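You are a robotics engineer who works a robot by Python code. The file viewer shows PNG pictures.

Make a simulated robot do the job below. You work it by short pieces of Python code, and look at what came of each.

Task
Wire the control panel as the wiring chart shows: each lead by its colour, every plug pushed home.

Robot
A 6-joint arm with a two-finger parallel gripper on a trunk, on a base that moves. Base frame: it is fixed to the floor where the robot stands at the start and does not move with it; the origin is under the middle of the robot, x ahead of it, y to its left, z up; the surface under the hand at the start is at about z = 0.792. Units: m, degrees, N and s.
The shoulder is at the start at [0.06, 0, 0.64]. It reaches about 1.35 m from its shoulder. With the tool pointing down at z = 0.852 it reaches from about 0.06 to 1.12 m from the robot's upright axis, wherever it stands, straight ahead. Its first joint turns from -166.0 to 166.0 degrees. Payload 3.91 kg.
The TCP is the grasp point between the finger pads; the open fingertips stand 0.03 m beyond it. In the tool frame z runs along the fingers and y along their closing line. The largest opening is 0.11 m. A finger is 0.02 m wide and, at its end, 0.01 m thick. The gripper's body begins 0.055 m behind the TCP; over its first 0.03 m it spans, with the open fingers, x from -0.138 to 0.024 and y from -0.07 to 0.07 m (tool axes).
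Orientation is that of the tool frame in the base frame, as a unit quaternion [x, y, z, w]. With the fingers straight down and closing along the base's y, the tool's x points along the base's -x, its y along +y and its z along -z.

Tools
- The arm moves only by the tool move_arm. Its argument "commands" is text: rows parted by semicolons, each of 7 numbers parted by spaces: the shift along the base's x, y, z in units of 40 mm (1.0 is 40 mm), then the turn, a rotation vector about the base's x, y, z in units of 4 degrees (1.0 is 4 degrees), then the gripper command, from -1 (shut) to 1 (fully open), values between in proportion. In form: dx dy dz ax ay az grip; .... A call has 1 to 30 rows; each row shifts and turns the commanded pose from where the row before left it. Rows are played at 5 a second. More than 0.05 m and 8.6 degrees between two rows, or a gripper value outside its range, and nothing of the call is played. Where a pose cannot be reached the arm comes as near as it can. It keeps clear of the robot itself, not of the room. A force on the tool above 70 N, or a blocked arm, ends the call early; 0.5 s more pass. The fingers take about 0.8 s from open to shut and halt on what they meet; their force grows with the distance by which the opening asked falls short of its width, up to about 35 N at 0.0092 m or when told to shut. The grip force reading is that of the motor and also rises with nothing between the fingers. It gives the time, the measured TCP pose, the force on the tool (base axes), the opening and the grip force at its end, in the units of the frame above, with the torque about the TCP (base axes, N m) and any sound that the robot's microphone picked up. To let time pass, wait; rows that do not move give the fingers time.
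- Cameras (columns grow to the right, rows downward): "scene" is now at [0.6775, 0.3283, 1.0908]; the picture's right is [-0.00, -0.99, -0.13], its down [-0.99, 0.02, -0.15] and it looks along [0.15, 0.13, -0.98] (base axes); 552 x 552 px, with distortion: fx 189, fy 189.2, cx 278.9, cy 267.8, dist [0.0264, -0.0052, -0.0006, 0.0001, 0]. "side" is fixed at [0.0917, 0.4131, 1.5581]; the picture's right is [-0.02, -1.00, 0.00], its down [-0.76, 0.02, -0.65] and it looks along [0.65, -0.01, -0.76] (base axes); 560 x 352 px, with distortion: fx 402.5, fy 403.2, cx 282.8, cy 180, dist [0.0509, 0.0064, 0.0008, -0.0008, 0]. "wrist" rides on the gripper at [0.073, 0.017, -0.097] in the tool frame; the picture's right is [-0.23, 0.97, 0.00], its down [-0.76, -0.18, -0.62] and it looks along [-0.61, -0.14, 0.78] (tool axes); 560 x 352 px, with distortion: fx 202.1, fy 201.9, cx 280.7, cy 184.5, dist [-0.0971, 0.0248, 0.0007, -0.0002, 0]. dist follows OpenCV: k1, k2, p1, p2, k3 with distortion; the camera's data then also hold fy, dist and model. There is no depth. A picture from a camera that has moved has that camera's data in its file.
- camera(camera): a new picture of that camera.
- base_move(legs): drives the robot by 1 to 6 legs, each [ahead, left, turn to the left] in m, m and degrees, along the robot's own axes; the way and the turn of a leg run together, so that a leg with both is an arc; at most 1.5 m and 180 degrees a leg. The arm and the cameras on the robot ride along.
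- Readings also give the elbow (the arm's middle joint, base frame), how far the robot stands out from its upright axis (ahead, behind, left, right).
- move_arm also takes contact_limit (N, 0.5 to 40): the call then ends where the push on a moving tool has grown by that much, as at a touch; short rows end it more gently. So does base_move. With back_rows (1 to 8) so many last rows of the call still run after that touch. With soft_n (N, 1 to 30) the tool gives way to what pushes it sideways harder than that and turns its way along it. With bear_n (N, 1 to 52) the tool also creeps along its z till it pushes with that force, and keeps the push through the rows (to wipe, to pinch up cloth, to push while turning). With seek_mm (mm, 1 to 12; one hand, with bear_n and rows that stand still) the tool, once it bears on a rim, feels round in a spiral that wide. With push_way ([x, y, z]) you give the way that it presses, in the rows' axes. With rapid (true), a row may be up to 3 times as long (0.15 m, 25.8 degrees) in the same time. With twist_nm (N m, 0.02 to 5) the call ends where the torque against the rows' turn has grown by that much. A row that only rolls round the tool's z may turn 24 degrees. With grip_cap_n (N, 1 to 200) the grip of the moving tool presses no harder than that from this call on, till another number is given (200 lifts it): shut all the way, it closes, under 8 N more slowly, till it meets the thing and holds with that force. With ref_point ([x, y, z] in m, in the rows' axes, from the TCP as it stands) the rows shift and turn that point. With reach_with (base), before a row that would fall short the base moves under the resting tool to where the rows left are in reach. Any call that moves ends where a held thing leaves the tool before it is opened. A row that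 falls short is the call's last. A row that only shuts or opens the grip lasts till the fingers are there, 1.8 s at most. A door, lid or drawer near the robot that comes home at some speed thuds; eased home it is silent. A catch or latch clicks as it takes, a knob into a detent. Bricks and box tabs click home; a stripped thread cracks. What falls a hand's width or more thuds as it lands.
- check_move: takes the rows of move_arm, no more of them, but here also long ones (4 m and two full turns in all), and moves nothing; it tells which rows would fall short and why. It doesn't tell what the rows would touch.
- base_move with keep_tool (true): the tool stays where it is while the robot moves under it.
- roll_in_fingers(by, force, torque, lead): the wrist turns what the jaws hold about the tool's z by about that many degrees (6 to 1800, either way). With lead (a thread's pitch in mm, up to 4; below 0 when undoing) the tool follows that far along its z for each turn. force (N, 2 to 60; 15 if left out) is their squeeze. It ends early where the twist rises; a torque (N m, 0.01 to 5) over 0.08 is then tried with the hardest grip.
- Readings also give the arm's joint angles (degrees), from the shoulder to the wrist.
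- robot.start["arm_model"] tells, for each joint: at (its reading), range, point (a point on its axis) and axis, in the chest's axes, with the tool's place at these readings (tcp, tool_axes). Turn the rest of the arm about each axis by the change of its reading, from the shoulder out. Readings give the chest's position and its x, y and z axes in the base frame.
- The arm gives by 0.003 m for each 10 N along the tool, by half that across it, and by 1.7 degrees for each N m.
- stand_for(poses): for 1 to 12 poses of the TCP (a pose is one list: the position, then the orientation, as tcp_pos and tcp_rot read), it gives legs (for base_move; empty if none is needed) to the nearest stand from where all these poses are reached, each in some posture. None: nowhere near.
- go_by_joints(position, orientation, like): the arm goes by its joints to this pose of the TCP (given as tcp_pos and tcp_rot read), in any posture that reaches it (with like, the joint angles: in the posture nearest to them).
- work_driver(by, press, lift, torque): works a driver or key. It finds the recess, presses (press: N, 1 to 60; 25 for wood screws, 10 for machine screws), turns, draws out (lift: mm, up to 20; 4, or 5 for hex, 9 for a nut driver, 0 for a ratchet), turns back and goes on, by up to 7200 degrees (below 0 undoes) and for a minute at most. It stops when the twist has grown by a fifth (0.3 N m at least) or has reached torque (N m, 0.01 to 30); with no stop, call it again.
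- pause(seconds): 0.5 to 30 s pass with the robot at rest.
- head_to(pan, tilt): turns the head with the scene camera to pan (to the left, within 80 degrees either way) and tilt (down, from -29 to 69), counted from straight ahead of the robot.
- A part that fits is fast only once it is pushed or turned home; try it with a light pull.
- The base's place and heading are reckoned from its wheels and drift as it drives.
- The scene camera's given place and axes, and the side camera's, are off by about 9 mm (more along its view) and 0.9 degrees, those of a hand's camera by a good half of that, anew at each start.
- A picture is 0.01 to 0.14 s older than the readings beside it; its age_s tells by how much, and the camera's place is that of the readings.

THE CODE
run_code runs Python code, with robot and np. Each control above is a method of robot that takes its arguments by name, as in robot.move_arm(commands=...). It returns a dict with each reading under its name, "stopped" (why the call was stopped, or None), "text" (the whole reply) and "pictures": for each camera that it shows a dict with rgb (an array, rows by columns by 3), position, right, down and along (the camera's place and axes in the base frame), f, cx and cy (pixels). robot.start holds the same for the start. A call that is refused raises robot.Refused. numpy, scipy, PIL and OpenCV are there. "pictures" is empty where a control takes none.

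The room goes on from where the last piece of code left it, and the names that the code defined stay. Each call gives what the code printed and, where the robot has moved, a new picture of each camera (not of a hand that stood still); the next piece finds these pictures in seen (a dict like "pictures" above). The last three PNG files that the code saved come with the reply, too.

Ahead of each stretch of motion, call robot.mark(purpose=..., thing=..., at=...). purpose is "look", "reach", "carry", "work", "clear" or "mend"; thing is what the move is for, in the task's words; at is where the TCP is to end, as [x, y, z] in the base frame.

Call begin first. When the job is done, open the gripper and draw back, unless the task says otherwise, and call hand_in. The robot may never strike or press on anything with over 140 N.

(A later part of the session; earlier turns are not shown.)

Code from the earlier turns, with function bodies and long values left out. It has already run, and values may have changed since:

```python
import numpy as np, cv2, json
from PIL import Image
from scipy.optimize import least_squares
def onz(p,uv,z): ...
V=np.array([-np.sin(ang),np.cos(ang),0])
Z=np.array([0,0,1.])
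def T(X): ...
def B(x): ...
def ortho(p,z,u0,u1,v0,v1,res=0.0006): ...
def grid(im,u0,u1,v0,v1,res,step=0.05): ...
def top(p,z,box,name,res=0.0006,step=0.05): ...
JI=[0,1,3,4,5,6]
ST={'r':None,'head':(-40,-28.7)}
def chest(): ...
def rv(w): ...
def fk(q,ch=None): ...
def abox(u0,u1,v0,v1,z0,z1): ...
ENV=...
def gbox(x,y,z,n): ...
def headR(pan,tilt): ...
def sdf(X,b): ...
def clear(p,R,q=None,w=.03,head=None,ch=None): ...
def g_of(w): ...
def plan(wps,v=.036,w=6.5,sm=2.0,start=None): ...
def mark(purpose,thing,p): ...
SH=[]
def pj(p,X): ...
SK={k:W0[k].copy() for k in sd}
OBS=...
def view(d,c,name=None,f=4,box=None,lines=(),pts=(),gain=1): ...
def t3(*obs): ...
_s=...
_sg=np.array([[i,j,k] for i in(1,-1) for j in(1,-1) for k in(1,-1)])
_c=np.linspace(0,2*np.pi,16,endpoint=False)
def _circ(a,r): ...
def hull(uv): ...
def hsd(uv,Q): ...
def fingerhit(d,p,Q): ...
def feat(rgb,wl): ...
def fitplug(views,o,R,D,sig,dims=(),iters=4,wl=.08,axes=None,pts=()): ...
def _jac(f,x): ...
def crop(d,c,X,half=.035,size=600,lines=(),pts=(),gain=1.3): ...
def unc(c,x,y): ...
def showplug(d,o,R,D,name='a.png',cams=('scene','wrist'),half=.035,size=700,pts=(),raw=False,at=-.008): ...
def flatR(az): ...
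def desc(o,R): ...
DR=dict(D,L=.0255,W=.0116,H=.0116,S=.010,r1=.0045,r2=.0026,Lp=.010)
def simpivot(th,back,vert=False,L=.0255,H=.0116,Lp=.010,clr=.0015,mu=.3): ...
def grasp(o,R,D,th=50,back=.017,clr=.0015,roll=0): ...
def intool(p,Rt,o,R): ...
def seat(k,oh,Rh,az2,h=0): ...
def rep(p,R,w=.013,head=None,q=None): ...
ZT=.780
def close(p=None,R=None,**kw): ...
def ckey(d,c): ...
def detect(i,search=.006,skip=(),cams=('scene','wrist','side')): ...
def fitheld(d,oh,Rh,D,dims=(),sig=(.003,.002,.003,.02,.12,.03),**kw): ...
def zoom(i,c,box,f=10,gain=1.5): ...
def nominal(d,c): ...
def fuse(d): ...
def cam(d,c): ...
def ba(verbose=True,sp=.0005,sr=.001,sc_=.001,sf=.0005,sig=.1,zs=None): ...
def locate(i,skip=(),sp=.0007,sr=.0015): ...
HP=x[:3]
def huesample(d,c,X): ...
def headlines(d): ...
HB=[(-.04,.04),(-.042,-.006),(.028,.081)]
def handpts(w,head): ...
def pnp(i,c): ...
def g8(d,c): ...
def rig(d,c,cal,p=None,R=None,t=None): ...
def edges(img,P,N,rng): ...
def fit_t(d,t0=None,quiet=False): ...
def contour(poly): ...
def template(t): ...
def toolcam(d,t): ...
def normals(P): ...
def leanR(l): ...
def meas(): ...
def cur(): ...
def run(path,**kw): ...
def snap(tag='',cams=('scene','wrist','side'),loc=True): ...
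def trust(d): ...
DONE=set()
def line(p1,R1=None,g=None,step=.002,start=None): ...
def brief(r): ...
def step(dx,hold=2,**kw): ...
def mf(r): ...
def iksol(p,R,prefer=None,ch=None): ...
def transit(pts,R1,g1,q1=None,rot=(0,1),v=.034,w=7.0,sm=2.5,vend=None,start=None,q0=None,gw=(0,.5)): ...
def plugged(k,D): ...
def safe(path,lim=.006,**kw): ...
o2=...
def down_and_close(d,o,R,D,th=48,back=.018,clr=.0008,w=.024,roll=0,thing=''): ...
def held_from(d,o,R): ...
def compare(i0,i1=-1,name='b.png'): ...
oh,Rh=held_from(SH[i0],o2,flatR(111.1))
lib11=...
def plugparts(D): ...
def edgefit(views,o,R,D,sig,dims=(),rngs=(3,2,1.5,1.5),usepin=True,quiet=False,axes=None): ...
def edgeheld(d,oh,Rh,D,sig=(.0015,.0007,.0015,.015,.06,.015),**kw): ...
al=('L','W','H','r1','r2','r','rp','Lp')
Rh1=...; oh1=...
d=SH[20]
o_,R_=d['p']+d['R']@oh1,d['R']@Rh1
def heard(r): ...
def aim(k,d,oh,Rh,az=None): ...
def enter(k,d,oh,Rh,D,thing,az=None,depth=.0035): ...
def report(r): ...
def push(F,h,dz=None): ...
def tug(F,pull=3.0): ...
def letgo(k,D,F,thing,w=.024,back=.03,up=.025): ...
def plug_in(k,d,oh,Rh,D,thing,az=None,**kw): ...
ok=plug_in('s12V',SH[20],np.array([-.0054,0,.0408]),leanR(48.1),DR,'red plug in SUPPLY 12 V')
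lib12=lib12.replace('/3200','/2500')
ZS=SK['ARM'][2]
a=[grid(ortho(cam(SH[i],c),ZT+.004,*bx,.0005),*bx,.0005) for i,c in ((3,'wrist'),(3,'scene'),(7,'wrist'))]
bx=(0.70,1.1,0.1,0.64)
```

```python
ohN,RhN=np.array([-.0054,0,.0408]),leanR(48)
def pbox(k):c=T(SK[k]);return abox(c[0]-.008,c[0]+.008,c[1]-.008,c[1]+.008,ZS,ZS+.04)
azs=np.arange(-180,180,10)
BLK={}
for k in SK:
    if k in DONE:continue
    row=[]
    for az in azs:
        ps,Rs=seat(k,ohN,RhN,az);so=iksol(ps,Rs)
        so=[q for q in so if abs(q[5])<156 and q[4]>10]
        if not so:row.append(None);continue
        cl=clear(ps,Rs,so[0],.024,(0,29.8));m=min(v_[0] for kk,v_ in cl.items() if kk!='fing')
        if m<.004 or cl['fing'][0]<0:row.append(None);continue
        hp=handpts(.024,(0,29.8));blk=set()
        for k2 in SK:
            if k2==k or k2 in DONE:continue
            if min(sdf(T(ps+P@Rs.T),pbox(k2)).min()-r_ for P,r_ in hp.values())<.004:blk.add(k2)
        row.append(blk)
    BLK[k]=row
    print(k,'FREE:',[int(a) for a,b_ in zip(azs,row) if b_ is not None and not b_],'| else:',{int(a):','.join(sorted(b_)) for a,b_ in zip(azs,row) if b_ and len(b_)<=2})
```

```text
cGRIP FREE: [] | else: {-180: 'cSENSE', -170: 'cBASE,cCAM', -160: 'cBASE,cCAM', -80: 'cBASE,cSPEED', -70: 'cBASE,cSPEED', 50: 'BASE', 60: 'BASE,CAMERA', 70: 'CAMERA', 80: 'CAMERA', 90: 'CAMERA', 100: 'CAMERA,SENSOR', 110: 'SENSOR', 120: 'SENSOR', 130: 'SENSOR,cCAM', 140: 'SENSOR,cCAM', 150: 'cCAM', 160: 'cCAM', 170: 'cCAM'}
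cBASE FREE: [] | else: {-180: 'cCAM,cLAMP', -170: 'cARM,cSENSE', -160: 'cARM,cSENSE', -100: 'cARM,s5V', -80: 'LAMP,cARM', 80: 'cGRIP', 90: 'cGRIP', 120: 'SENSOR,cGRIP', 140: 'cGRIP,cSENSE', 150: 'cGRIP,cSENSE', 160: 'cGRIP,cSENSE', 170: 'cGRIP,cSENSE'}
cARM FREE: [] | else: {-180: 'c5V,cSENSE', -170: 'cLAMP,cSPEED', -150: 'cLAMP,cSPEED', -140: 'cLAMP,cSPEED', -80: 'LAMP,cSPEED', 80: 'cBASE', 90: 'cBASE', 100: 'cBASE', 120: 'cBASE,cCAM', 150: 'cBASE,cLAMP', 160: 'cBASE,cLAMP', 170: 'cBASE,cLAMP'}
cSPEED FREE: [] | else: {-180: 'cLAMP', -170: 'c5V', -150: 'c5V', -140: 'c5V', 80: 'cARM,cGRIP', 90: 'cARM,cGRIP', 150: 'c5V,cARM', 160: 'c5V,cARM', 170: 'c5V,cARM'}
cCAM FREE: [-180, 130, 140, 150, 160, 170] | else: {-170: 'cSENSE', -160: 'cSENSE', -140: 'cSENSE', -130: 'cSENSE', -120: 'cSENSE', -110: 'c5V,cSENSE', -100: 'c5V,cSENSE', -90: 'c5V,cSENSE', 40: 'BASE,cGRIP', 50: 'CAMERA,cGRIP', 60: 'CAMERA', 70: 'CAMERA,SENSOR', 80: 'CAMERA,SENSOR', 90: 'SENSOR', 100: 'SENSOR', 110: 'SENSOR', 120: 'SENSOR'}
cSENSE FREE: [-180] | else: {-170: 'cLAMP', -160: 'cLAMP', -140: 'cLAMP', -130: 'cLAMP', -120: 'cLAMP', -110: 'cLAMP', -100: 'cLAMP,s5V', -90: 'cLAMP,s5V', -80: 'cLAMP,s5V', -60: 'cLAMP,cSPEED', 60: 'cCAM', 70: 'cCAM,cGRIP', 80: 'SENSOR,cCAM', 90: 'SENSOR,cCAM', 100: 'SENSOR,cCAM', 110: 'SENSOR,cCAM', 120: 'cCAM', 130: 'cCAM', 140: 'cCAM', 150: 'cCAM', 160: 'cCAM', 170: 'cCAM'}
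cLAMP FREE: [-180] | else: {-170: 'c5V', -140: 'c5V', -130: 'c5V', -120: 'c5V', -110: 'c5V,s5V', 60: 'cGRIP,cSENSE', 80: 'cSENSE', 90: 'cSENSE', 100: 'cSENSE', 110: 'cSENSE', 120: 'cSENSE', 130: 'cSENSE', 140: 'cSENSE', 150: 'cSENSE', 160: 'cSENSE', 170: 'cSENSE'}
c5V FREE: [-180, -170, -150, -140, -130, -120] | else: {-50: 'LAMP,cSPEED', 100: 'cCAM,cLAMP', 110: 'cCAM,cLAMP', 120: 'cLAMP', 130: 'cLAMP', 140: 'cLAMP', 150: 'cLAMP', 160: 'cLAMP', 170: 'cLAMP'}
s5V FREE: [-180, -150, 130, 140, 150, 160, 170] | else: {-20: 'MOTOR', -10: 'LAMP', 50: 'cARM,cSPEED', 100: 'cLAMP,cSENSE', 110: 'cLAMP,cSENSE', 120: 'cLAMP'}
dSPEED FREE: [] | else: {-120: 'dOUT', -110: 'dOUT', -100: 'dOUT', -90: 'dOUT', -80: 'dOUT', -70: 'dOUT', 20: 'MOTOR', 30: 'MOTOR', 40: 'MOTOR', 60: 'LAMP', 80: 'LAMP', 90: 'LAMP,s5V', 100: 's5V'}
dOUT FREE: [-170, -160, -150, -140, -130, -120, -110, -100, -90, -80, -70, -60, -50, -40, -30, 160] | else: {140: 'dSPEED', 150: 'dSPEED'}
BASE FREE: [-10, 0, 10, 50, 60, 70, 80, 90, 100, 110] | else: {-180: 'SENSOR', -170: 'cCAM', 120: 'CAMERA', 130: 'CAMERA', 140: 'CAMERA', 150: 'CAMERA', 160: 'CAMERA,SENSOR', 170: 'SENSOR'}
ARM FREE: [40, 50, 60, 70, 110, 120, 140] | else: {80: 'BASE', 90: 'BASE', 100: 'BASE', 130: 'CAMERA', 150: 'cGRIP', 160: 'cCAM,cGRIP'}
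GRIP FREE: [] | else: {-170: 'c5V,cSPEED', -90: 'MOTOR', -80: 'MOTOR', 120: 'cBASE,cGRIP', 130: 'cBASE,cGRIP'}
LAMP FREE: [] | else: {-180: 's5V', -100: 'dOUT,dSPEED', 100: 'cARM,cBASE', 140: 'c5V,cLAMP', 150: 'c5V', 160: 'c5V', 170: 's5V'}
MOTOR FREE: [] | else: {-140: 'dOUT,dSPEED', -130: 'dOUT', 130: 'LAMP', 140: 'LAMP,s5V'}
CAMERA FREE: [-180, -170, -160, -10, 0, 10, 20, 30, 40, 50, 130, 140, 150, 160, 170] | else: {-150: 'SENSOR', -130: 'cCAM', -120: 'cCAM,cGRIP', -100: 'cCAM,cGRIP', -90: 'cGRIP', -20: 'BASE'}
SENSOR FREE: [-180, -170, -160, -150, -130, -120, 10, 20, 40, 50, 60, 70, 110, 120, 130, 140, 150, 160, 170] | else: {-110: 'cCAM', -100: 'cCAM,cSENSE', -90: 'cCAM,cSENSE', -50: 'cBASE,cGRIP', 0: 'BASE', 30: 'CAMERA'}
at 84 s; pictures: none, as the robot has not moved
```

```python
def floor(i,c,name,bx=(-.7,.7,-.9,.8),z=0):return grid(ortho(cam(SH[i],c),z,*bx,.0025),*bx,.0025,.2)
Image.fromarray(np.vstack([np.hstack([floor(11,'wrist',''),floor(17,'scene','')]),np.hstack([floor(20,'wrist',''),floor(12,'wrist','')])])).save('a.png')
Image.fromarray(np.hstack([zoom(21,'scene',(240,280,330,400),7),zoom(21,'side',(420,30,510,150),7)])).save('b.png')
c0_,C0_=chest()
def stand(u,v_,turn=0):
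    Q=rv([0,0,np.radians(turn)]);return B([u,v_,0])+Q@c0_,Q@C0_
PL={'pink':((.881,.339),-156),'pink2':((.893,.298),-152),'purple':((1.0,.172),-90),'blue':((.965,.153),-93),'grey':((.893,.489),180),'black':((1.014,.548),0),'green':((1.006,.437),-10)}
for nm,((u,v_),az) in PL.items():
    for st in ((0,0),(.13,0),(0,.26),(.13,.26)):
        for th in ((48,) if nm not in('pink','pink2','grey') else (42,30)):
            pg,Rg=grasp(B([u,v_,ZT+.0058]),flatR(az),DR,th=th,back=.018);ch=stand(*st);so=iksol(pg,Rg,ch=ch)
            if not so:print(nm,st,th,'no ik');continue
            for q in so[:2]:print(nm,st,th,np.round(q),{k:'%.0f %s'%(dd*1000,n) for k,(dd,n) in clear(pg,Rg,q,.024,ch=ch).items() if dd<.035 and k!='fing'})
```

```text
pink (0, 0) 42 no ik
pink (0, 0) 30 no ik
pink (0.13, 0) 42 no ik
pink (0.13, 0) 30 no ik
pink (0, 0.26) 42 no ik
pink (0, 0.26) 30 [-20.  39.  65.  -8. 105. 165.] {}
pink (0.13, 0.26) 42 [-22.  30.  82.  -9. 109. 167.] {'wrist': '-2 wallB'}
pink (0.13, 0.26) 30 [-21.  26.  87.  -7.  97. 167.] {}
pink2 (0, 0) 42 no ik
pink2 (0, 0) 30 no ik
pink2 (0.13, 0) 42 no ik
pink2 (0.13, 0) 30 no ik
pink2 (0, 0.26) 42 no ik
pink2 (0, 0.26) 30 [-18.  39.  64. -11. 105. 158.] {'wrist': '27 wallB', 'fore': '15 chart'}
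pink2 (0.13, 0.26) 42 [-20.  30.  82. -13. 107. 161.] {'flange': '29 wallB', 'wrist': '-9 wallB', 'wcam': '29 wallB', 'fore': '23 chart'}
pink2 (0.13, 0.26) 30 [-19.  26.  86. -10.  96. 161.] {'wrist': '27 wallB', 'fore': '13 chart'}
purple (0, 0) 48 [-33.  47.  54. -44.  98. 113.] {'body': '31 wallB', 'wrist': '32 wallB', 'wcam': '23 table', 'fore': '-32 chart'}
purple (0, 0) 48 [-33.  47.  54. 136. -98. -67.] {'body': '31 wallB', 'wrist': '32 wallB', 'wcam': '23 table', 'fore': '-32 chart'}
purple (0.13, 0) 48 [-36.  34.  78. -43.  92. 122.] {'body': '31 wallB', 'wrist': '32 wallB', 'wcam': '23 table', 'fore': '-36 chart'}
purple (0.13, 0) 48 [-36.  34.  78. 137. -92. -58.] {'body': '31 wallB', 'wrist': '32 wallB', 'wcam': '23 table', 'fore': '-36 chart'}
purple (0, 0.26) 48 [-18.  40.  68. -48.  83. 108.] {'body': '31 wallB', 'wrist': '32 wallB', 'wcam': '23 table', 'fore': '15 chart'}
purple (0, 0.26) 48 [-18.  40.  68. 132. -83. -72.] {'body': '31 wallB', 'wrist': '32 wallB', 'wcam': '23 table', 'fore': '15 chart'}
purple (0.13, 0.26) 48 [-19.  27.  90. -49.  78. 115.] {'body': '31 wallB', 'wrist': '32 wallB', 'wcam': '23 table', 'fore': '13 chart'}
purple (0.13, 0.26) 48 [-19.  27.  90. 131. -78. -65.] {'body': '31 wallB', 'wrist': '32 wallB', 'wcam': '23 table', 'fore': '13 chart'}
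blue (0, 0) 48 [-32.  43.  61. -43.  97. 117.] {'body': '32 strut', 'wcam': '23 table', 'head': '33 strut', 'fore': '-39 chart'}
blue (0, 0) 48 [-32.  43.  61. 137. -97. -63.] {'body': '32 strut', 'wcam': '23 table', 'head': '33 strut', 'fore': '-39 chart'}
blue (0.13, 0) 48 [-35.  31.  83. -41.  92. 125.] {'body': '32 strut', 'wcam': '23 table', 'head': '33 strut', 'fore': '-44 chart'}
blue (0.13, 0) 48 [-35.  31.  83. 139. -92. -55.] {'body': '32 strut', 'wcam': '23 table', 'head': '33 strut', 'fore': '-44 chart'}
blue (0, 0.26) 48 [-17.  37.  73. -48.  83. 110.] {'body': '32 strut', 'wcam': '23 table', 'head': '33 strut', 'fore': '1 chart'}
blue (0, 0.26) 48 [-17.  37.  73. 132. -83. -70.] {'body': '32 strut', 'wcam': '23 table', 'head': '33 strut', 'fore': '1 chart'}
blue (0.13, 0.26) 48 [-18.  24.  93. -48.  78. 117.] {'body': '32 strut', 'wcam': '23 table', 'head': '33 strut', 'fore': '-0 chart'}
blue (0.13, 0.26) 48 [-18.  24.  93. 132. -78. -63.] {'body': '32 strut', 'wcam': '23 table', 'head': '33 strut', 'fore': '-0 chart'}
grey (0, 0) 42 no ik
grey (0, 0) 30 no ik
grey (0.13, 0) 42 no ik
grey (0.13, 0) 30 [ -42.   41.   60.   15.  104. -149.] {'wrist': '12 wallB', 'wcam': '33 wallB'}
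grey (0, 0.26) 42 no ik
grey (0, 0.26) 30 [ -25.   44.   56.    7.  110. -165.] {'wrist': '12 wallB', 'wcam': '33 wallB'}
grey (0.13, 0.26) 42 [ -27.   35.   75.   11.  111. -164.] {'flange': '12 wallB', 'wrist': '-29 wallB', 'wcam': '18 wallB', 'fore': '27 wallB'}
grey (0.13, 0.26) 30 [ -27.   30.   80.    8.   99. -165.] {'wrist': '12 wallB', 'wcam': '33 wallB'}
black (0, 0) 48 [-47.  40.  67. -44.  39.  62.] {'body': '21 wallL', 'wrist': '22 wallL', 'wcam': '23 table'}
black (0, 0) 48 [ -47.   40.   67.  136.  -39. -118.] {'body': '21 wallL', 'wrist': '22 wallL', 'wcam': '23 table'}
black (0.13, 0) 48 [-52.  30.  85. -52.  38.  76.] {'body': '21 wallL', 'wrist': '22 wallL', 'wcam': '23 table'}
black (0.13, 0) 48 [ -52.   30.   85.  128.  -38. -104.] {'body': '21 wallL', 'wrist': '22 wallL', 'wcam': '23 table'}
black (0, 0.26) 48 [-33.  28.  89. -42.  24.  54.] {'body': '21 wallL', 'wrist': '22 wallL', 'wcam': '23 table'}
black (0, 0.26) 48 [ -33.   28.   89.  138.  -24. -126.] {'body': '21 wallL', 'wrist': '22 wallL', 'wcam': '23 table'}
black (0.13, 0.26) 48 [-36.  17. 105. -56.  23.  71.] {'body': '21 wallL', 'wrist': '22 wallL', 'wcam': '23 table'}
black (0.13, 0.26) 48 [ -36.   17.  105.  124.  -23. -109.] {'body': '21 wallL', 'wrist': '22 wallL', 'wcam': '23 table'}
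green (0, 0) 48 [-43.  35.  76. -50.  41.  73.] {'wcam': '23 table'}
green (0, 0) 48 [ -43.   35.   76.  130.  -41. -107.] {'wcam': '23 table'}
green (0.13, 0) 48 [-48.  25.  93. -57.  41.  85.] {'wcam': '23 table'}
green (0.13, 0) 48 [-48.  25.  93. 123. -41. -95.] {'wcam': '23 table'}
green (0, 0.26) 48 [-27.  25.  93. -49.  26.  64.] {'wcam': '23 table'}
green (0, 0.26) 48 [ -27.   25.   93.  131.  -26. -116.] {'wcam': '23 table'}
green (0.13, 0.26) 48 [-31.  14. 109. -60.  25.  78.] {'wcam': '23 table'}
green (0.13, 0.26) 48 [ -31.   14.  109.  120.  -25. -102.] {'wcam': '23 table'}
at 84 s; pictures: a.png, b.png
```

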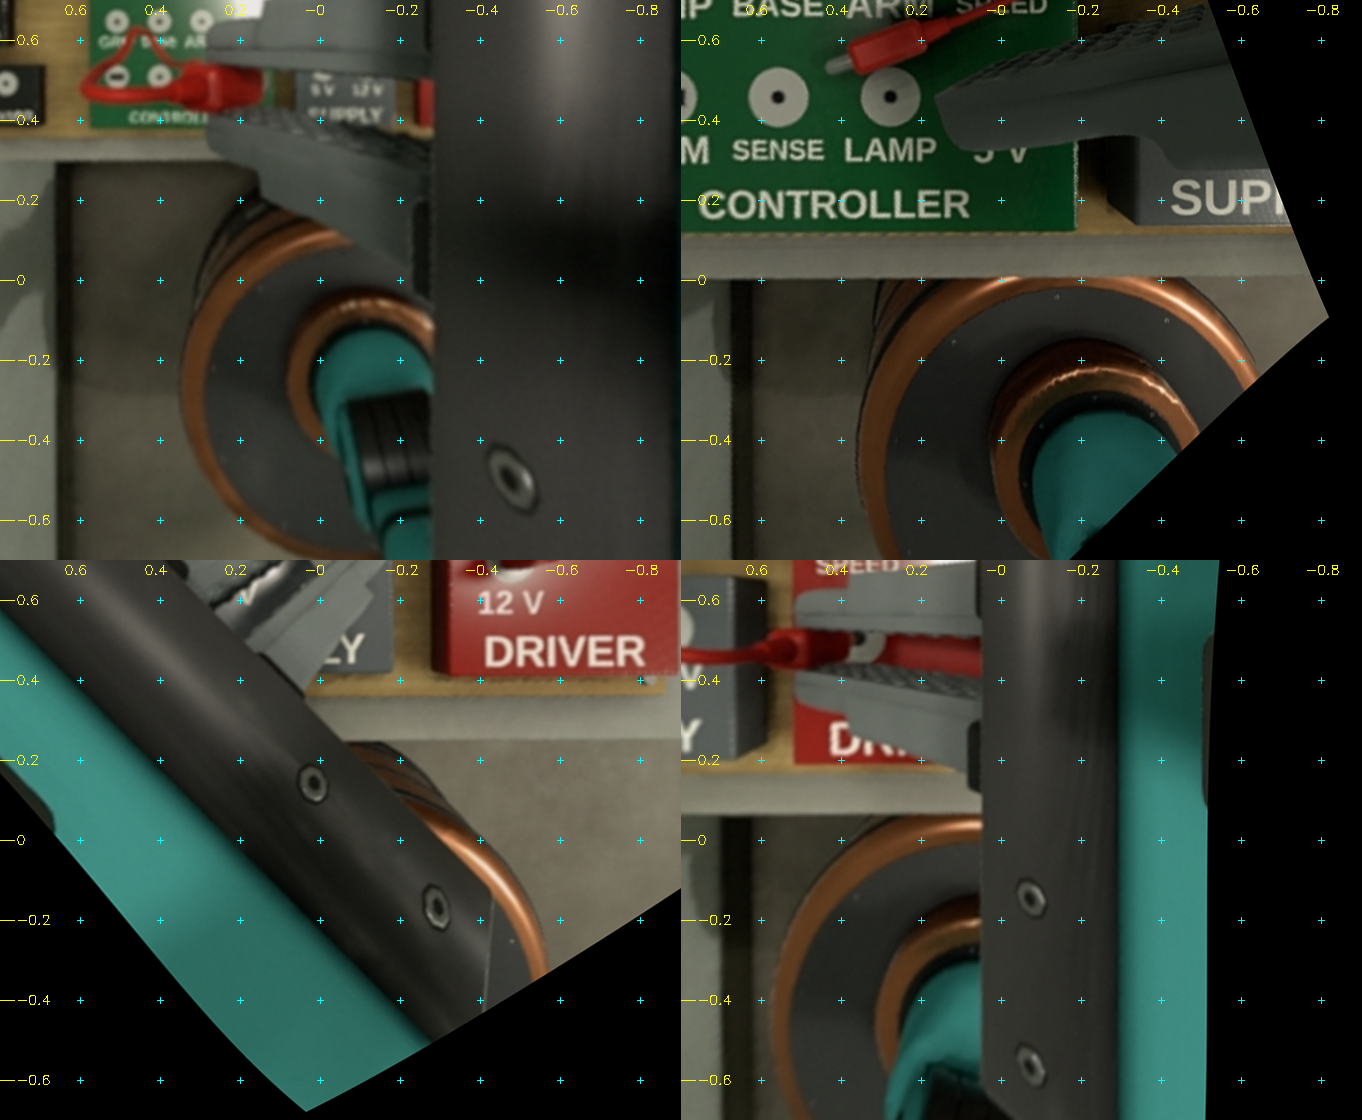

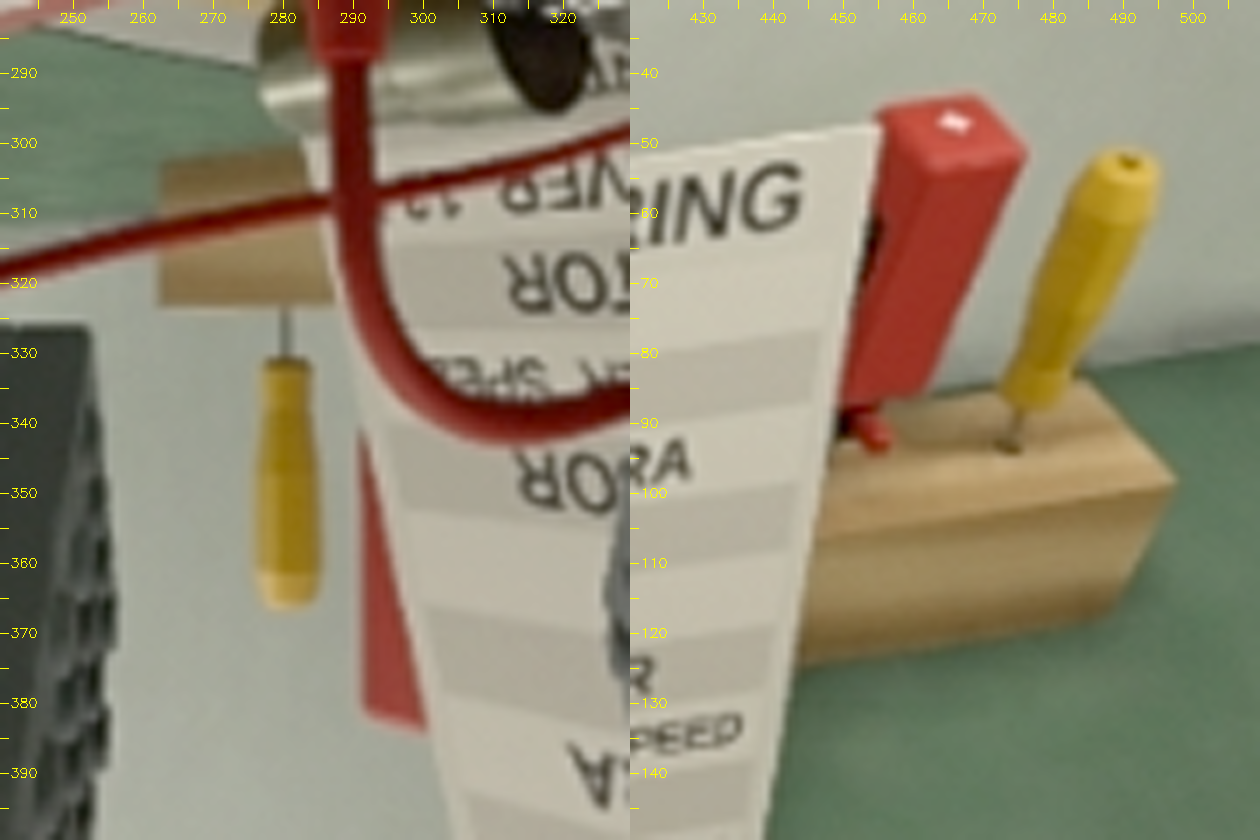

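```python
d=SH[21];cs,cd=cam(d,'scene'),cam(d,'side')
for nm,a,b_ in (('block top FR',(262.3,323),(497.3,98.3)),('block bot FR',(262.3,302),(488.5,116.5)),('yellow top',(280.5,366.5),(490.7,53)),('red top FR',(291.5,381.5),(476,51.3))):print(nm,*t3((cs,a),(cd,b_)))
print('block back R',T(onz(cd,(484.5,84.3),.86)),'red TL',T(onz(cd,(455,45.5),1.04)),T(onz(cd,(462,53.5),1.04)),T(onz(cd,(469,43.3),1.04)))
view(SH[3],'wrist','a.png',7,(270,50,450,200),[(B(np.array([[.894,.27,.785],[.894,.186,.785],[.894,.186,1.05]])),(0,255,255)),(B(np.array([[.7815,.269,.785],[.875,.269,1.074]])),(255,255,0))],gain=1.3)
view(SH[4],'scene','b.png',3,(100,0,552,260),[(B(np.array([[.894,.27,.785],[.894,.186,.785],[.894,.186,1.05]])),(0,255,255)),(B(np.array([[.7815,.269,.785],[.875,.269,1.074]])),(255,255,0))],gain=1.5)
lib13=r'''
def leanR(l):
    a=np.array([-np.cos(np.radians(l)),0,np.sin(np.radians(l))]);c=np.array([-a[2],0,a[0]])*(1 if l<=90 else -1);return np.c_[a,np.cross(c,a),c]
def grasp(o,R,D,th=48,back=.018,clr=.0008,roll=0,rev=False):
    """rev: head camera on the cable's side. back: from the front face to the lower fingertip corner"""
    a,b,c=R.T;t=np.radians(th);z=-np.cos(t)*c+np.sin(t)*a;x=(-np.cos(t)*a-np.sin(t)*c)*(-1 if rev else 1);Rt=np.c_[x,np.cross(z,x),z]
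    ap=o-back*a-(D['H']/2-clr)*c
    if roll:Q=rv(a*np.radians(roll));Rt=Q@Rt;ap=o+Q@(ap-o)
    return ap-Rt@[.01*(1 if th>=0 else -1)*(-1 if rev else 1),0,.03],Rt
def down_and_close(d,o,R,D,w=.024,thing='',lim=.006,**kw):
    trust(d);pg,Rg=grasp(o,R,D,**kw)
    path=plan([(pg+.012*R[:,2]-.003*R[:,0],Rg,g_of(w),.02),(pg,Rg,g_of(w),.008)],sm=1.5)
    if not safe(path,lim):return None
    mark('reach',thing,pg)
    r=run(path+[(pg,Rg,g_of(w)),(pg,Rg,-1),(pg,Rg,-1)]);return intool(pg,Rg,o,R)
'''
open('lib13.py','w').write(lib13);exec(lib13)
for nm in ('pink','grey'):
    (u,v_),az=PL[nm]
    for th in (15,20,25,30):
        o_=B([u,v_,ZT+.0058]);pg,Rg=grasp(o_,flatR(az),DR,th=th,back=.022,rev=True);so=iksol(pg,Rg)
        if so:print(nm,th,end='');rep(pg,Rg,.024,q=so[0])
        else:print(nm,th,'no ik')
pg,Rg=grasp(o_,flatR(az),DR,th=22,back=.022,rev=True);oh,Rh=intool(pg,Rg,o_,flatR(az));print(oh,Rh[:,0],leanR(158)[:,0])
for k in ('s5V','c5V','cCAM'):
    for az2 in (150,165,180,-160,-140):
        ps,Rs=seat(k,oh,leanR(158),az2);so=iksol(ps,Rs);print(k,az2,end='')
        if so:rep(ps,Rs,.024,q=so[0])
        else:print(' no ik')
```

```text
block top FR [ 0.9308 -0.3844  0.8486] [array([0., 0.]), array([0., 0.])]
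block bot FR [ 0.9365 -0.3938  0.7764] [array([0.3, 0. ]), array([0.3, 0.2])]
yellow top [ 0.9621 -0.3268  0.9773] [array([0.2, 0. ]), array([0.3, 0.1])]
red top FR [ 0.941  -0.2638  1.0037] [array([0.2, 0. ]), array([0.2, 0.1])]
block back R [[ 0.9833 -0.3714  0.86  ]] red TL [[ 0.9239 -0.1862  1.04  ]] [[ 0.8897 -0.1857  1.04  ]] [[ 0.9252 -0.222   1.04  ]]
pink 15 q [-34.  41.  59.  -0.  95.  -1.] err 0.0000 {'fing': '1 table', 'wcam': '57 chart', 'head': '47 table', 'fore': '-1 chart'}
pink 20 q [-35.  43.  55.  -0. 101.  -1.] err 0.0000 {'fing': '1 table', 'head': '40 table', 'neck': '58 wallB', 'fore': '-1 chart'}
pink 25 q [-35.  46.  51.  -0. 108.  -1.] err 0.0000 {'fing': '1 table', 'wrist': '48 wallB', 'head': '33 table', 'neck': '49 wallB', 'fore': '-2 chart'}
pink 30 q [-35.  49.  47.  -0. 115.  -1.] err 0.0000 {'fing': '1 table', 'wrist': '31 wallB', 'head': '25 table', 'neck': '40 wallB', 'fore': '-4 chart'}
grey 15 q [-40.  51.  40.   7. 102.  30.] err 0.0000 {'fing': '1 table', 'head': '47 table', 'neck': '45 wallB'}
grey 20 q [-40.  54.  34.  10. 109.  30.] err 0.0000 {'fing': '1 table', 'wrist': '46 wallB', 'head': '40 table', 'neck': '34 wallB', 'upper': '33 ctrl'}
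grey 25 no ik
grey 30 no ik
[ 0.0122 -0.      0.0337] [ 0.9272 -0.      0.3746] [0.9272 0.     0.3746]
s5V 150 q [-47. -10. 140. -87.  58. 125.] err 0.0000 {'fing': '3 supply', 'body': '22 ctrl', 'flange': '60 ctrl', 'wcam': '23 table'}
s5V 165 q [-42. -15. 144.  80. -43. -55.] err 0.0000 {'fing': '3 supply', 'body': '26 ctrl', 'wcam': '40 table'}
s5V 180 q [-34. -18. 147.  57. -26. -45.] err 0.0000 {'fing': '3 supply', 'body': '39 ctrl', 'wcam': '50 table'}
s5V -160 no ik
s5V -140 q [  -9.  -15.  145.  103.   40. -125.] err 0.0000 {'fing': '-5 Ps12V', 'body': '16 Pd12V', 'flange': '51 driver', 'wcam': '27 table', 'head': '54 Ps12V'}
c5V 150 q [-56.  -5. 136. -82.  64. 126.] err 0.0000 {'fing': '3 ctrl', 'body': '22 ctrl', 'wcam': '28 table'}
c5V 165 q [-52. -10. 141. -93.  50. 125.] err 0.0000 {'fing': '3 ctrl', 'body': '30 ctrl', 'wcam': '46 table'}
c5V 180 q [-46. -15. 144.  70. -34. -52.] err 0.0000 {'fing': '3 ctrl', 'body': '44 ctrl', 'wcam': '56 table'}
c5V -160 q [-34. -18. 146.   8. -17.  -7.] err 0.0000 {'fing': '3 ctrl', 'body': '26 supply', 'wcam': '52 table'}
c5V -140 q [ -21.  -16.  145.  115.   31. -131.] err 0.0000 {'fing': '3 ctrl', 'body': '22 supply', 'flange': '55 supply', 'wcam': '32 table'}
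cCAM 150 q [-65.   3. 127. -76.  71. 126.] err 0.0000 {'fing': '3 ctrl', 'body': '22 sensor', 'wcam': '28 table'}
cCAM 165 q [-63.  -2. 132. -87.  59. 125.] err 0.0000 {'fing': '3 ctrl', 'body': '31 sensor', 'wcam': '47 table'}
cCAM 180 q [-60.  -6. 137.  81. -45. -54.] err 0.0000 {'fing': '3 ctrl', 'body': '45 ctrl', 'wcam': '56 table'}
cCAM -160 q [-51. -11. 141.  48. -24. -38.] err 0.0000 {'fing': '3 ctrl', 'body': '26 ctrl', 'wcam': '53 table'}
cCAM -140 q [-39. -11. 141. -33. -21.  27.] err 0.0000 {'fing': '3 ctrl', 'body': '22 ctrl', 'flange': '54 ctrl', 'wcam': '33 table'}
at 84 s; pictures: a.png, b.png
```

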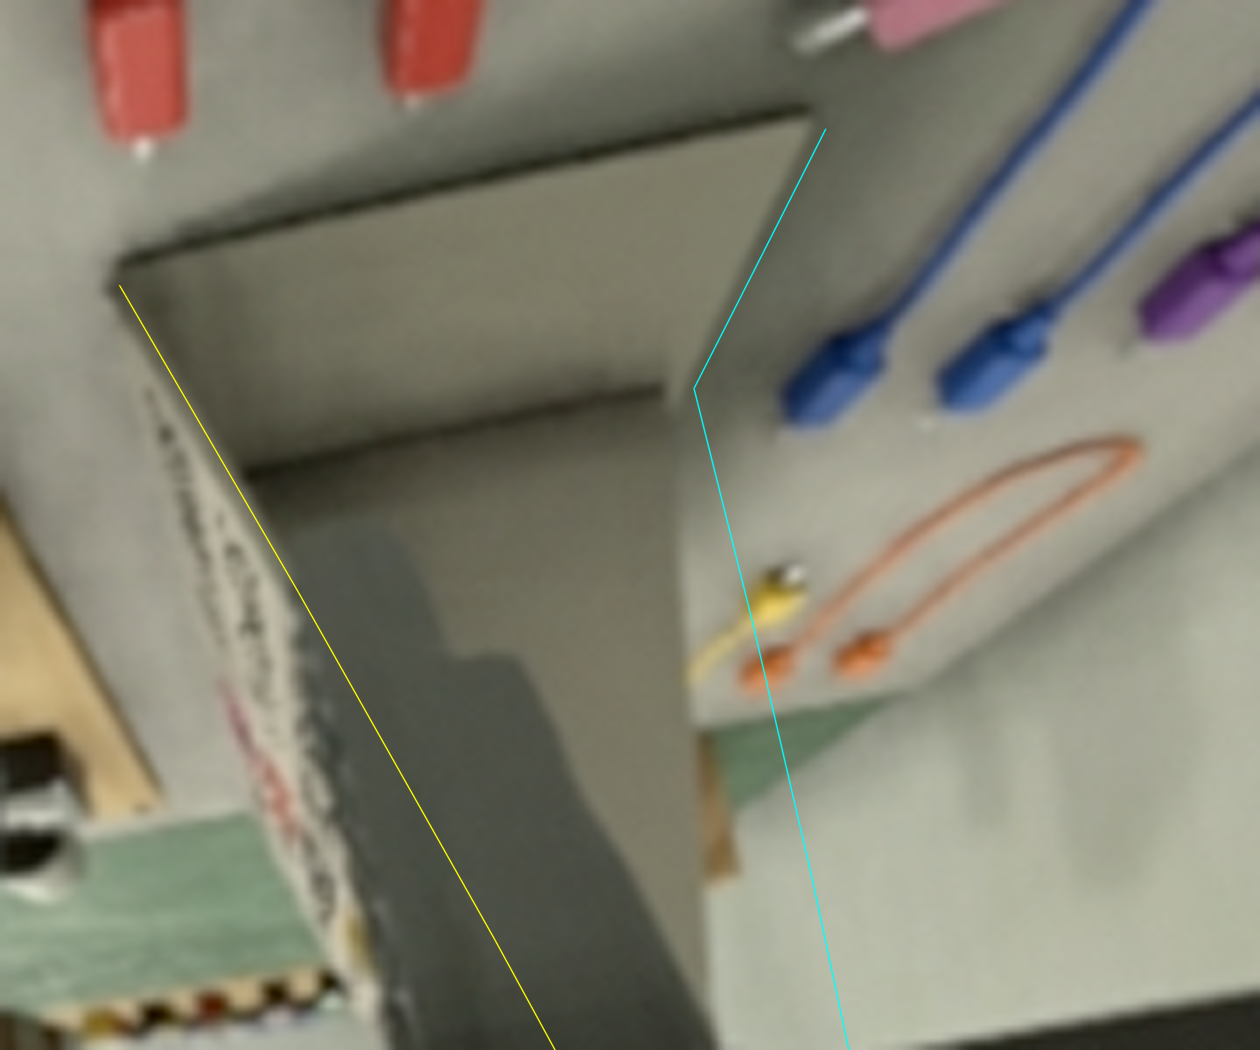

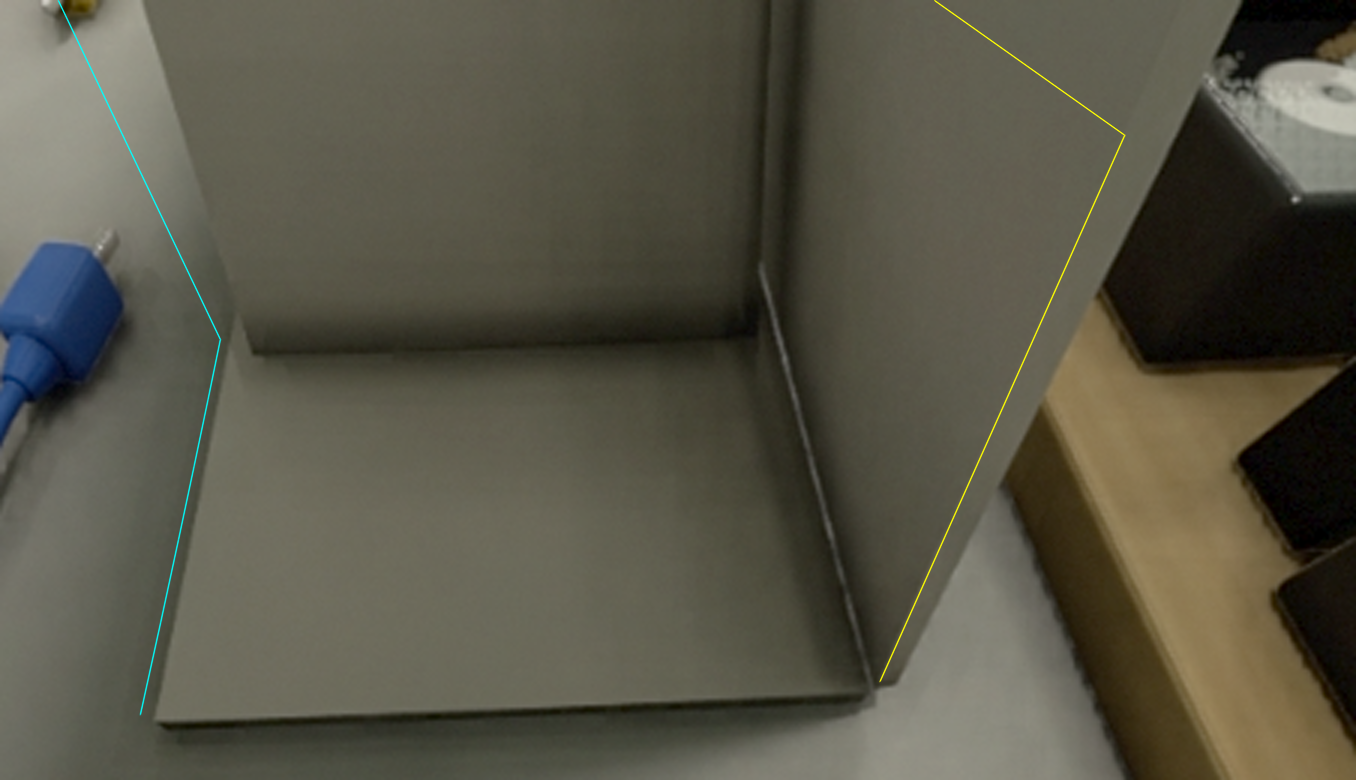

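```python
ENV['block']=abox(.928,.992,-.392,-.195,.776,.85);ENV['tools']=abox(.938,.984,-.268,-.215,.85,1.008);ENV['tool2']=abox(.947,.977,-.342,-.312,.85,.98)
ENV['strut']=abox(.83,.886,-.07,.186,ZT,1.0);ENV['chartfoot']=abox(.779,.892,-.154,.271,ZT,ZT+.004);ENV['wallB']=abox(1.087,1.5,-2,1,0,2.5);ENV['wallL']=abox(-1,1.5,.624,1,0,2.5)
def pboxes(k):c=T(SK[k]);return [abox(c[0]-.007,c[0]+.007,c[1]-.007,c[1]+.007,ZS,ZS+.026),abox(c[0]-.003,c[0]+.003,c[1]-.003,c[1]+.003,ZS,ZS+.04)]
def ohl(l,back=.018):
    rev=l>90;th=180-l if rev else l;o_=np.zeros(3);pg,Rg=grasp(o_,np.eye(3),DR,th=th,back=back,rev=rev);return intool(pg,Rg,o_,np.eye(3))[0]
def dense(w):
    hp=handpts(w,(0,29.8));f=gbox((-.01,.01),(w/2,w/2+.011),(0,.03),(3,3,8));f2=gbox((-.01,.01),(w/2,w/2+.015),(-.055,.002),(3,3,14));f=np.r_[f,f2]
    hp['fing']=(np.r_[f,f*[1,-1,1]],0);hp['body']=(gbox((-.024,.024),(-.061,.061),(-.115,-.055),(5,19,8)),0);hp['head']=(HP+gbox(*HB,(12,6,8))@headR(0,29.8).T,0);return hp
HPD=dense(.02)
def sockclear(k,oh,Rh,az,present):
    ps,Rs=seat(k,oh,Rh,az);best=(1,'','')
    for nm,(P,r_) in HPD.items():
        X=T(ps+P@Rs.T)
        for k2 in present:
            if k2!=k and np.linalg.norm(SK[k2]-SK[k])<.25:best=min(best,(min(sdf(X,b).min() for b in pboxes(k2))-r_,nm,k2))
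        if nm!='fing':
            for n,b in ENV.items():
                if n[0]!='P':best=min(best,(sdf(X,b).min()-r_,nm,n))
    return best
for k in ('cGRIP','cBASE','cARM','cSPEED','cSENSE','cLAMP','GRIP','LAMP','MOTOR','dSPEED'):
    out=[]
    for l in (48,53,60,140,130):
        cs=sorted([(sockclear(k,ohl(l),leanR(l),az,SK),az) for az in range(-180,180,10)],reverse=True)[:2]
        out.append('%d: '%l+' '.join('%d@%d(%s-%s)'%(c[0]*1000,az,c[1],c[2]) for c,az in cs))
    print(k,' | '.join(out))
```

```text
cGRIP 48: 8@-180(fing-cCAM) 4@170(fing-cCAM) | 53: 11@-180(fing-cBASE) 8@-170(fing-cCAM) | 60: 11@-180(fing-cBASE) 11@160(fing-cBASE) | 140: 20@60(fing-cBASE) 19@70(body-BASE) | 130: 23@70(fing-cCAM) 20@100(fing-cCAM)
cBASE 48: 8@-180(fing-cSENSE) 4@170(fing-cSENSE) | 53: 11@-180(fing-cGRIP) 8@170(fing-cSENSE) | 60: 11@-180(fing-cGRIP) 10@-170(fing-cARM) | 140: 6@-180(fing-cSENSE) 6@20(fing-cGRIP) | 130: 11@0(fing-cGRIP) 10@-10(fing-cARM)
cARM 48: 8@-180(fing-cLAMP) 4@170(fing-cLAMP) | 53: 11@-180(fing-cSPEED) 8@170(fing-cLAMP) | 60: 11@-180(fing-cSPEED) 10@170(fing-cBASE) | 140: 6@-180(fing-cLAMP) 2@90(fing-cBASE) | 130: 11@0(fing-cSPEED) 10@10(fing-cBASE)
cSPEED 48: 8@-180(fing-c5V) 4@170(fing-c5V) | 53: 11@-180(fing-cARM) 9@-170(fing-c5V) | 60: 12@-80(head-LAMP) 11@-180(fing-cARM) | 140: 8@-70(body-LAMP) 8@-60(body-LAMP) | 130: 23@-70(fing-c5V) 22@-80(body-s5V)
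cSENSE 48: 11@-180(fing-cCAM) 10@-170(fing-cLAMP) | 53: 11@-180(fing-cCAM) 10@-170(fing-cLAMP) | 60: 11@0(fing-cCAM) 11@-180(fing-cCAM) | 140: 11@-180(fing-cCAM) 10@-170(fing-cLAMP) | 130: 11@-180(fing-cCAM) 10@-170(fing-cLAMP)
cLAMP 48: 11@-180(fing-c5V) 10@170(fing-cSENSE) | 53: 11@-180(fing-c5V) 10@170(fing-cSENSE) | 60: 11@-180(fing-c5V) 11@0(fing-c5V) | 140: 11@-180(fing-c5V) 10@170(fing-cSENSE) | 130: 11@-180(fing-c5V) 10@170(fing-cSENSE)
GRIP 48: 0@-150(head-s5V) 0@-90(head-MOTOR) | 53: 5@70(head-sv3) 5@110(head-sv3) | 60: 18@-90(head-MOTOR) 17@-80(head-MOTOR) | 140: 13@-100(body-LAMP) 10@80(body-ARM) | 130: 32@-120(wcam-LAMP) 31@-110(body-LAMP)
LAMP 48: 9@-180(head-supply) 9@170(head-ctrl) | 53: 11@-180(head-s5V) 11@170(head-s5V) | 60: 15@-80(head-dSPEED) 14@-180(head-s5V) | 140: 9@50(wrist-chart) 8@-60(wcam-mot2) | 130: 27@60(wcam-sv2) 25@-60(body-MOTOR)
MOTOR 48: 1@-80(head-mot2) 0@130(head-LAMP) | 53: 9@-80(head-mot2) 9@-90(head-mot2) | 60: 23@-80(head-mot2) 23@-90(head-mot2) | 140: 28@-100(body-dOUT) 27@-90(body-chart) | 130: 38@-100(body-dOUT) 32@-90(body-chart)
dSPEED 48: 7@-180(fing-d12V) 7@-90(fing-dOUT) | 53: 9@-180(fing-d12V) 9@-10(head-mot2) | 60: 14@-180(fing-d12V) 13@-10(head-MOTOR) | 140: 15@40(body-LAMP) 11@80(wcam-sv1) | 130: 22@50(fing-d12V) 20@60(fing-d12V)
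at 84 s; pictures: none, as the robot has not moved
```

```python
def clear(p,R,q=None,w=.03,head=None,ch=None):
    parts={k:(p+P@R.T,r) for k,(P,r) in handpts(w,head or ST['head']).items()}
    if q is not None:
        _,_,pts,_=fk(q,ch);s_=np.linspace(0,1,40)[:,None];F=pts[2]+s_*(pts[4]-pts[2]);parts['fore']=(F[18:],.046);parts['fore0']=(F[:18],.06);parts['upper']=(pts[1]+np.linspace(0,1,20)[:,None]*(pts[2]-pts[1]),.08)
    out={}
    for k,(P,r) in parts.items():
        X=T(P);out[k]=min((float(sdf(X,b).min()-r),n) for n,b in ENV.items())
    return out
def armlines(d,r=.046):
    q=np.array(d['r']['joint angles'])[JI];_,_,pts,_=fk(q);p=cam(d,'side');L=[]
    for s_ in (.5,.7,.85,1):
        X=pts[2]+s_*(pts[4]-pts[2]);n=X-p['position'];n/=np.linalg.norm(n);a=np.cross(n,Z);a/=np.linalg.norm(a);b=np.cross(n,a);cc_=np.r_[_c,0]
        L.append((X+(r if s_<1 else .06)*(np.cos(cc_)[:,None]*a+np.sin(cc_)[:,None]*b),(0,255,255)))
    return L
Image.fromarray(np.vstack([view(SH[i],'side',None,3,(100,20,460,240),armlines(SH[i])) for i in (4,7)])).save('c.png')
DP=dict(DR,hue=(.2,.08));DP.pop('hue')
o1=B([.881,.339,ZT+.0058]);R1=flatR(-156)
o1,R1,_=edgefit([(SH[3],'scene'),(SH[4],'scene'),(SH[7],'scene'),(SH[7],'wrist')],o1,R1,DP,[.003,.003,.001,.03,.03,.1],rngs=(4,3,2,1.5),dims=('L','W'));desc(o1,R1)
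for roll in (-6,6):
    pg,Rg=grasp(o1,R1,DP,th=22,back=.022,rev=True,roll=roll,clr=.002);rep(pg,Rg,.024,q=iksol(pg,Rg)[0])
```

```text
edge fit: moved mm [ 2.1 -1.7  1.1] deg [-0.9 -1.9  2.2] +- [0.3 0.1 0.4] [0.7 0.9 0.2] {'scene': 297, 'wrist': 53} res 0.15 {'L': 24.35, 'W': 11.47}
 plug front [0.8784 0.3397 0.7869] az -153.8 pitch 1.9 roll -0.9
 q [-33.  45.  52.   5. 107.  -5.] err 0.0000 {'fing': '-0 table', 'wrist': '40 wallB', 'wcam': '57 chart', 'head': '33 table', 'neck': '45 wallB', 'fore': '-10 chart'}
 q [-36.  45.  53.  -6. 106.  -1.] err 0.0000 {'fing': '1 table', 'head': '35 table', 'neck': '55 wallB', 'fore': '28 chart'}
at 84 s; pictures: c.png
```

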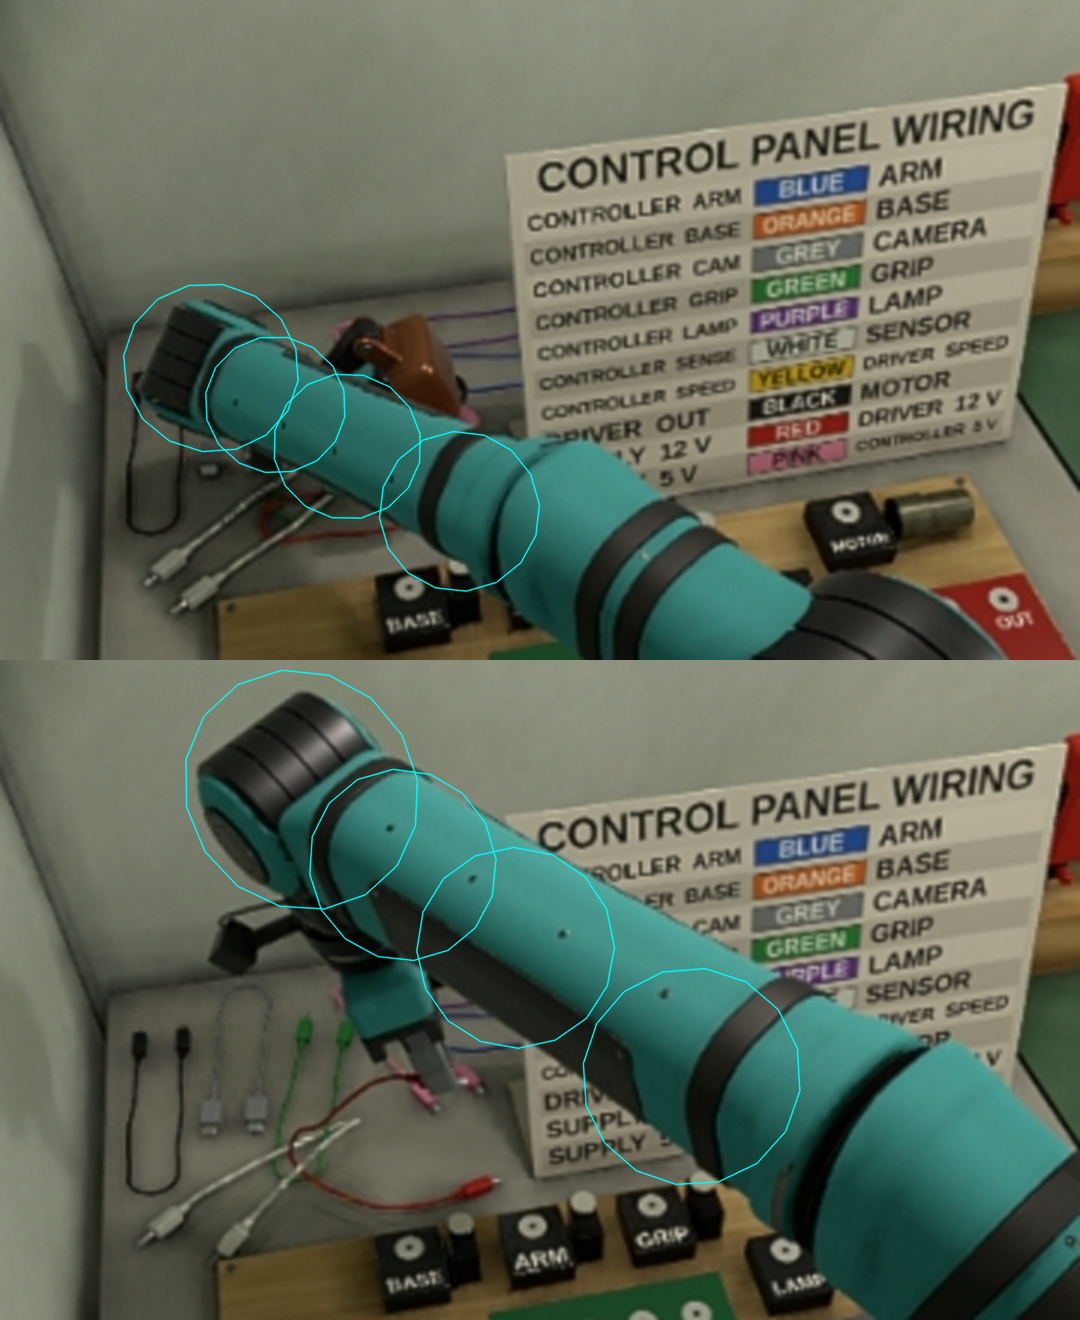

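```python
def clear(p,R,q=None,w=.03,head=None,ch=None):
    parts={k:(p+P@R.T,r) for k,(P,r) in handpts(w,head or ST['head']).items()}
    if q is not None:
        _,_,pts,_=fk(q,ch);s_=np.linspace(0,1,26)[:,None];parts['fore']=(pts[3]+s_*(pts[4]-pts[3]),.046);parts['fore0']=(pts[2]+s_[::2]*(pts[3]-pts[2]),.062);parts['upper']=(pts[1]+s_*(pts[2]-pts[1]),.08)
    out={}
    for k,(P,r) in parts.items():
        X=T(P);out[k]=min((float(sdf(X,b).min()-r),n) for n,b in ENV.items())
    return out
R1=flatR(-154);o1[2]=ZT+.006
pg,Rg=grasp(o1,R1,DP,th=22,back=.022,rev=True,roll=4,clr=.002)
pre=pg+.05*Z+B([0,.004,0])
path=transit([B([.55,.17,.98]),B([.70,.37,1.02]),B([.85,.39,.97]),pre+.03*Z,pre],Rg,g_of(.024),rot=(.05,.8),vend=.02)
if safe(path,.012):
    mark('reach','pink lead, first plug',pg)
    r=run(path);d=snap('pre pink1')
    o1,R1,DP=edgefit([(d,'scene'),(d,'wrist')],o1,R1,DP,[.003,.003,.001,.03,.03,.1],rngs=(5,3,2,1.5),dims=('L','W','H'));desc(o1,R1)
    showplug(d,o1,R1,DP,size=600)
```

```text
24 rows; ikerr 0.0059 q end [-36.  44.  49.  -4. 109.  -1.] max dq [2. 4. 6. 3. 5. 6.] | J5 [ 62. 115.]
  clear: {'fing': '28 Ps12V@0', 'fore': '34 chart@23'}
NOT SAFE 0.00589368713463799 []
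at 84 s; pictures: none, as the robot has not moved
```

```python
path=transit([B([.55,.17,.97]),B([.70,.37,.98]),B([.85,.38,.93]),pre],Rg,g_of(.024),rot=(.05,1),vend=.02)
if safe(path,.012):
    mark('reach','pink lead, first plug',pg)
    r=run(path);d=snap('pre pink1')
    o1,R1,DP=edgefit([(d,'scene'),(d,'wrist')],o1,R1,DP,[.003,.003,.001,.03,.03,.1],rngs=(5,3,2,1.5),dims=('L','W','H'));desc(o1,R1)
    showplug(d,o1,R1,DP,size=600)
```

```text
22 rows; ikerr 0.0000 q end [-36.  44.  49.  -4. 109.  -1.] max dq [2. 4. 5. 2. 4. 5.] | J5 [ 62. 109.]
  clear: {'fing': '29 Ps12V@0', 'fore': '34 chart@21'}
t 88.6 tcpT [0.8996 0.3565 0.8636] F(T) [-0.1  0.1 -0.3] tq [0.0, -0.01, 0.01] w 0.0239 gf 0.1 stop: None
snap 22 pre pink1
 t [-0.96  1.42  1.34 -0.31] n 183 res 0.27
 no rings
 est-cmd (table) mm [ 0.7 -0.1  0.1] deg [-0.26 -0.14 -0.17]
 edge fit: moved mm [ 1.  -0.4  0.6] deg [-1.5  0.5  0.5] +- [0.4 0.1 0.3] [1.4 1.1 0.4] {'scene': 88, 'wrist': 66} res 0.16 {'L': 25.31, 'W': 11.17, 'H': 12.2}
 plug front [0.8774 0.3396 0.7866] az -153.5 pitch -0.5 roll -1.5
at 89 s; pictures: scene, wrist, side, a.png
```

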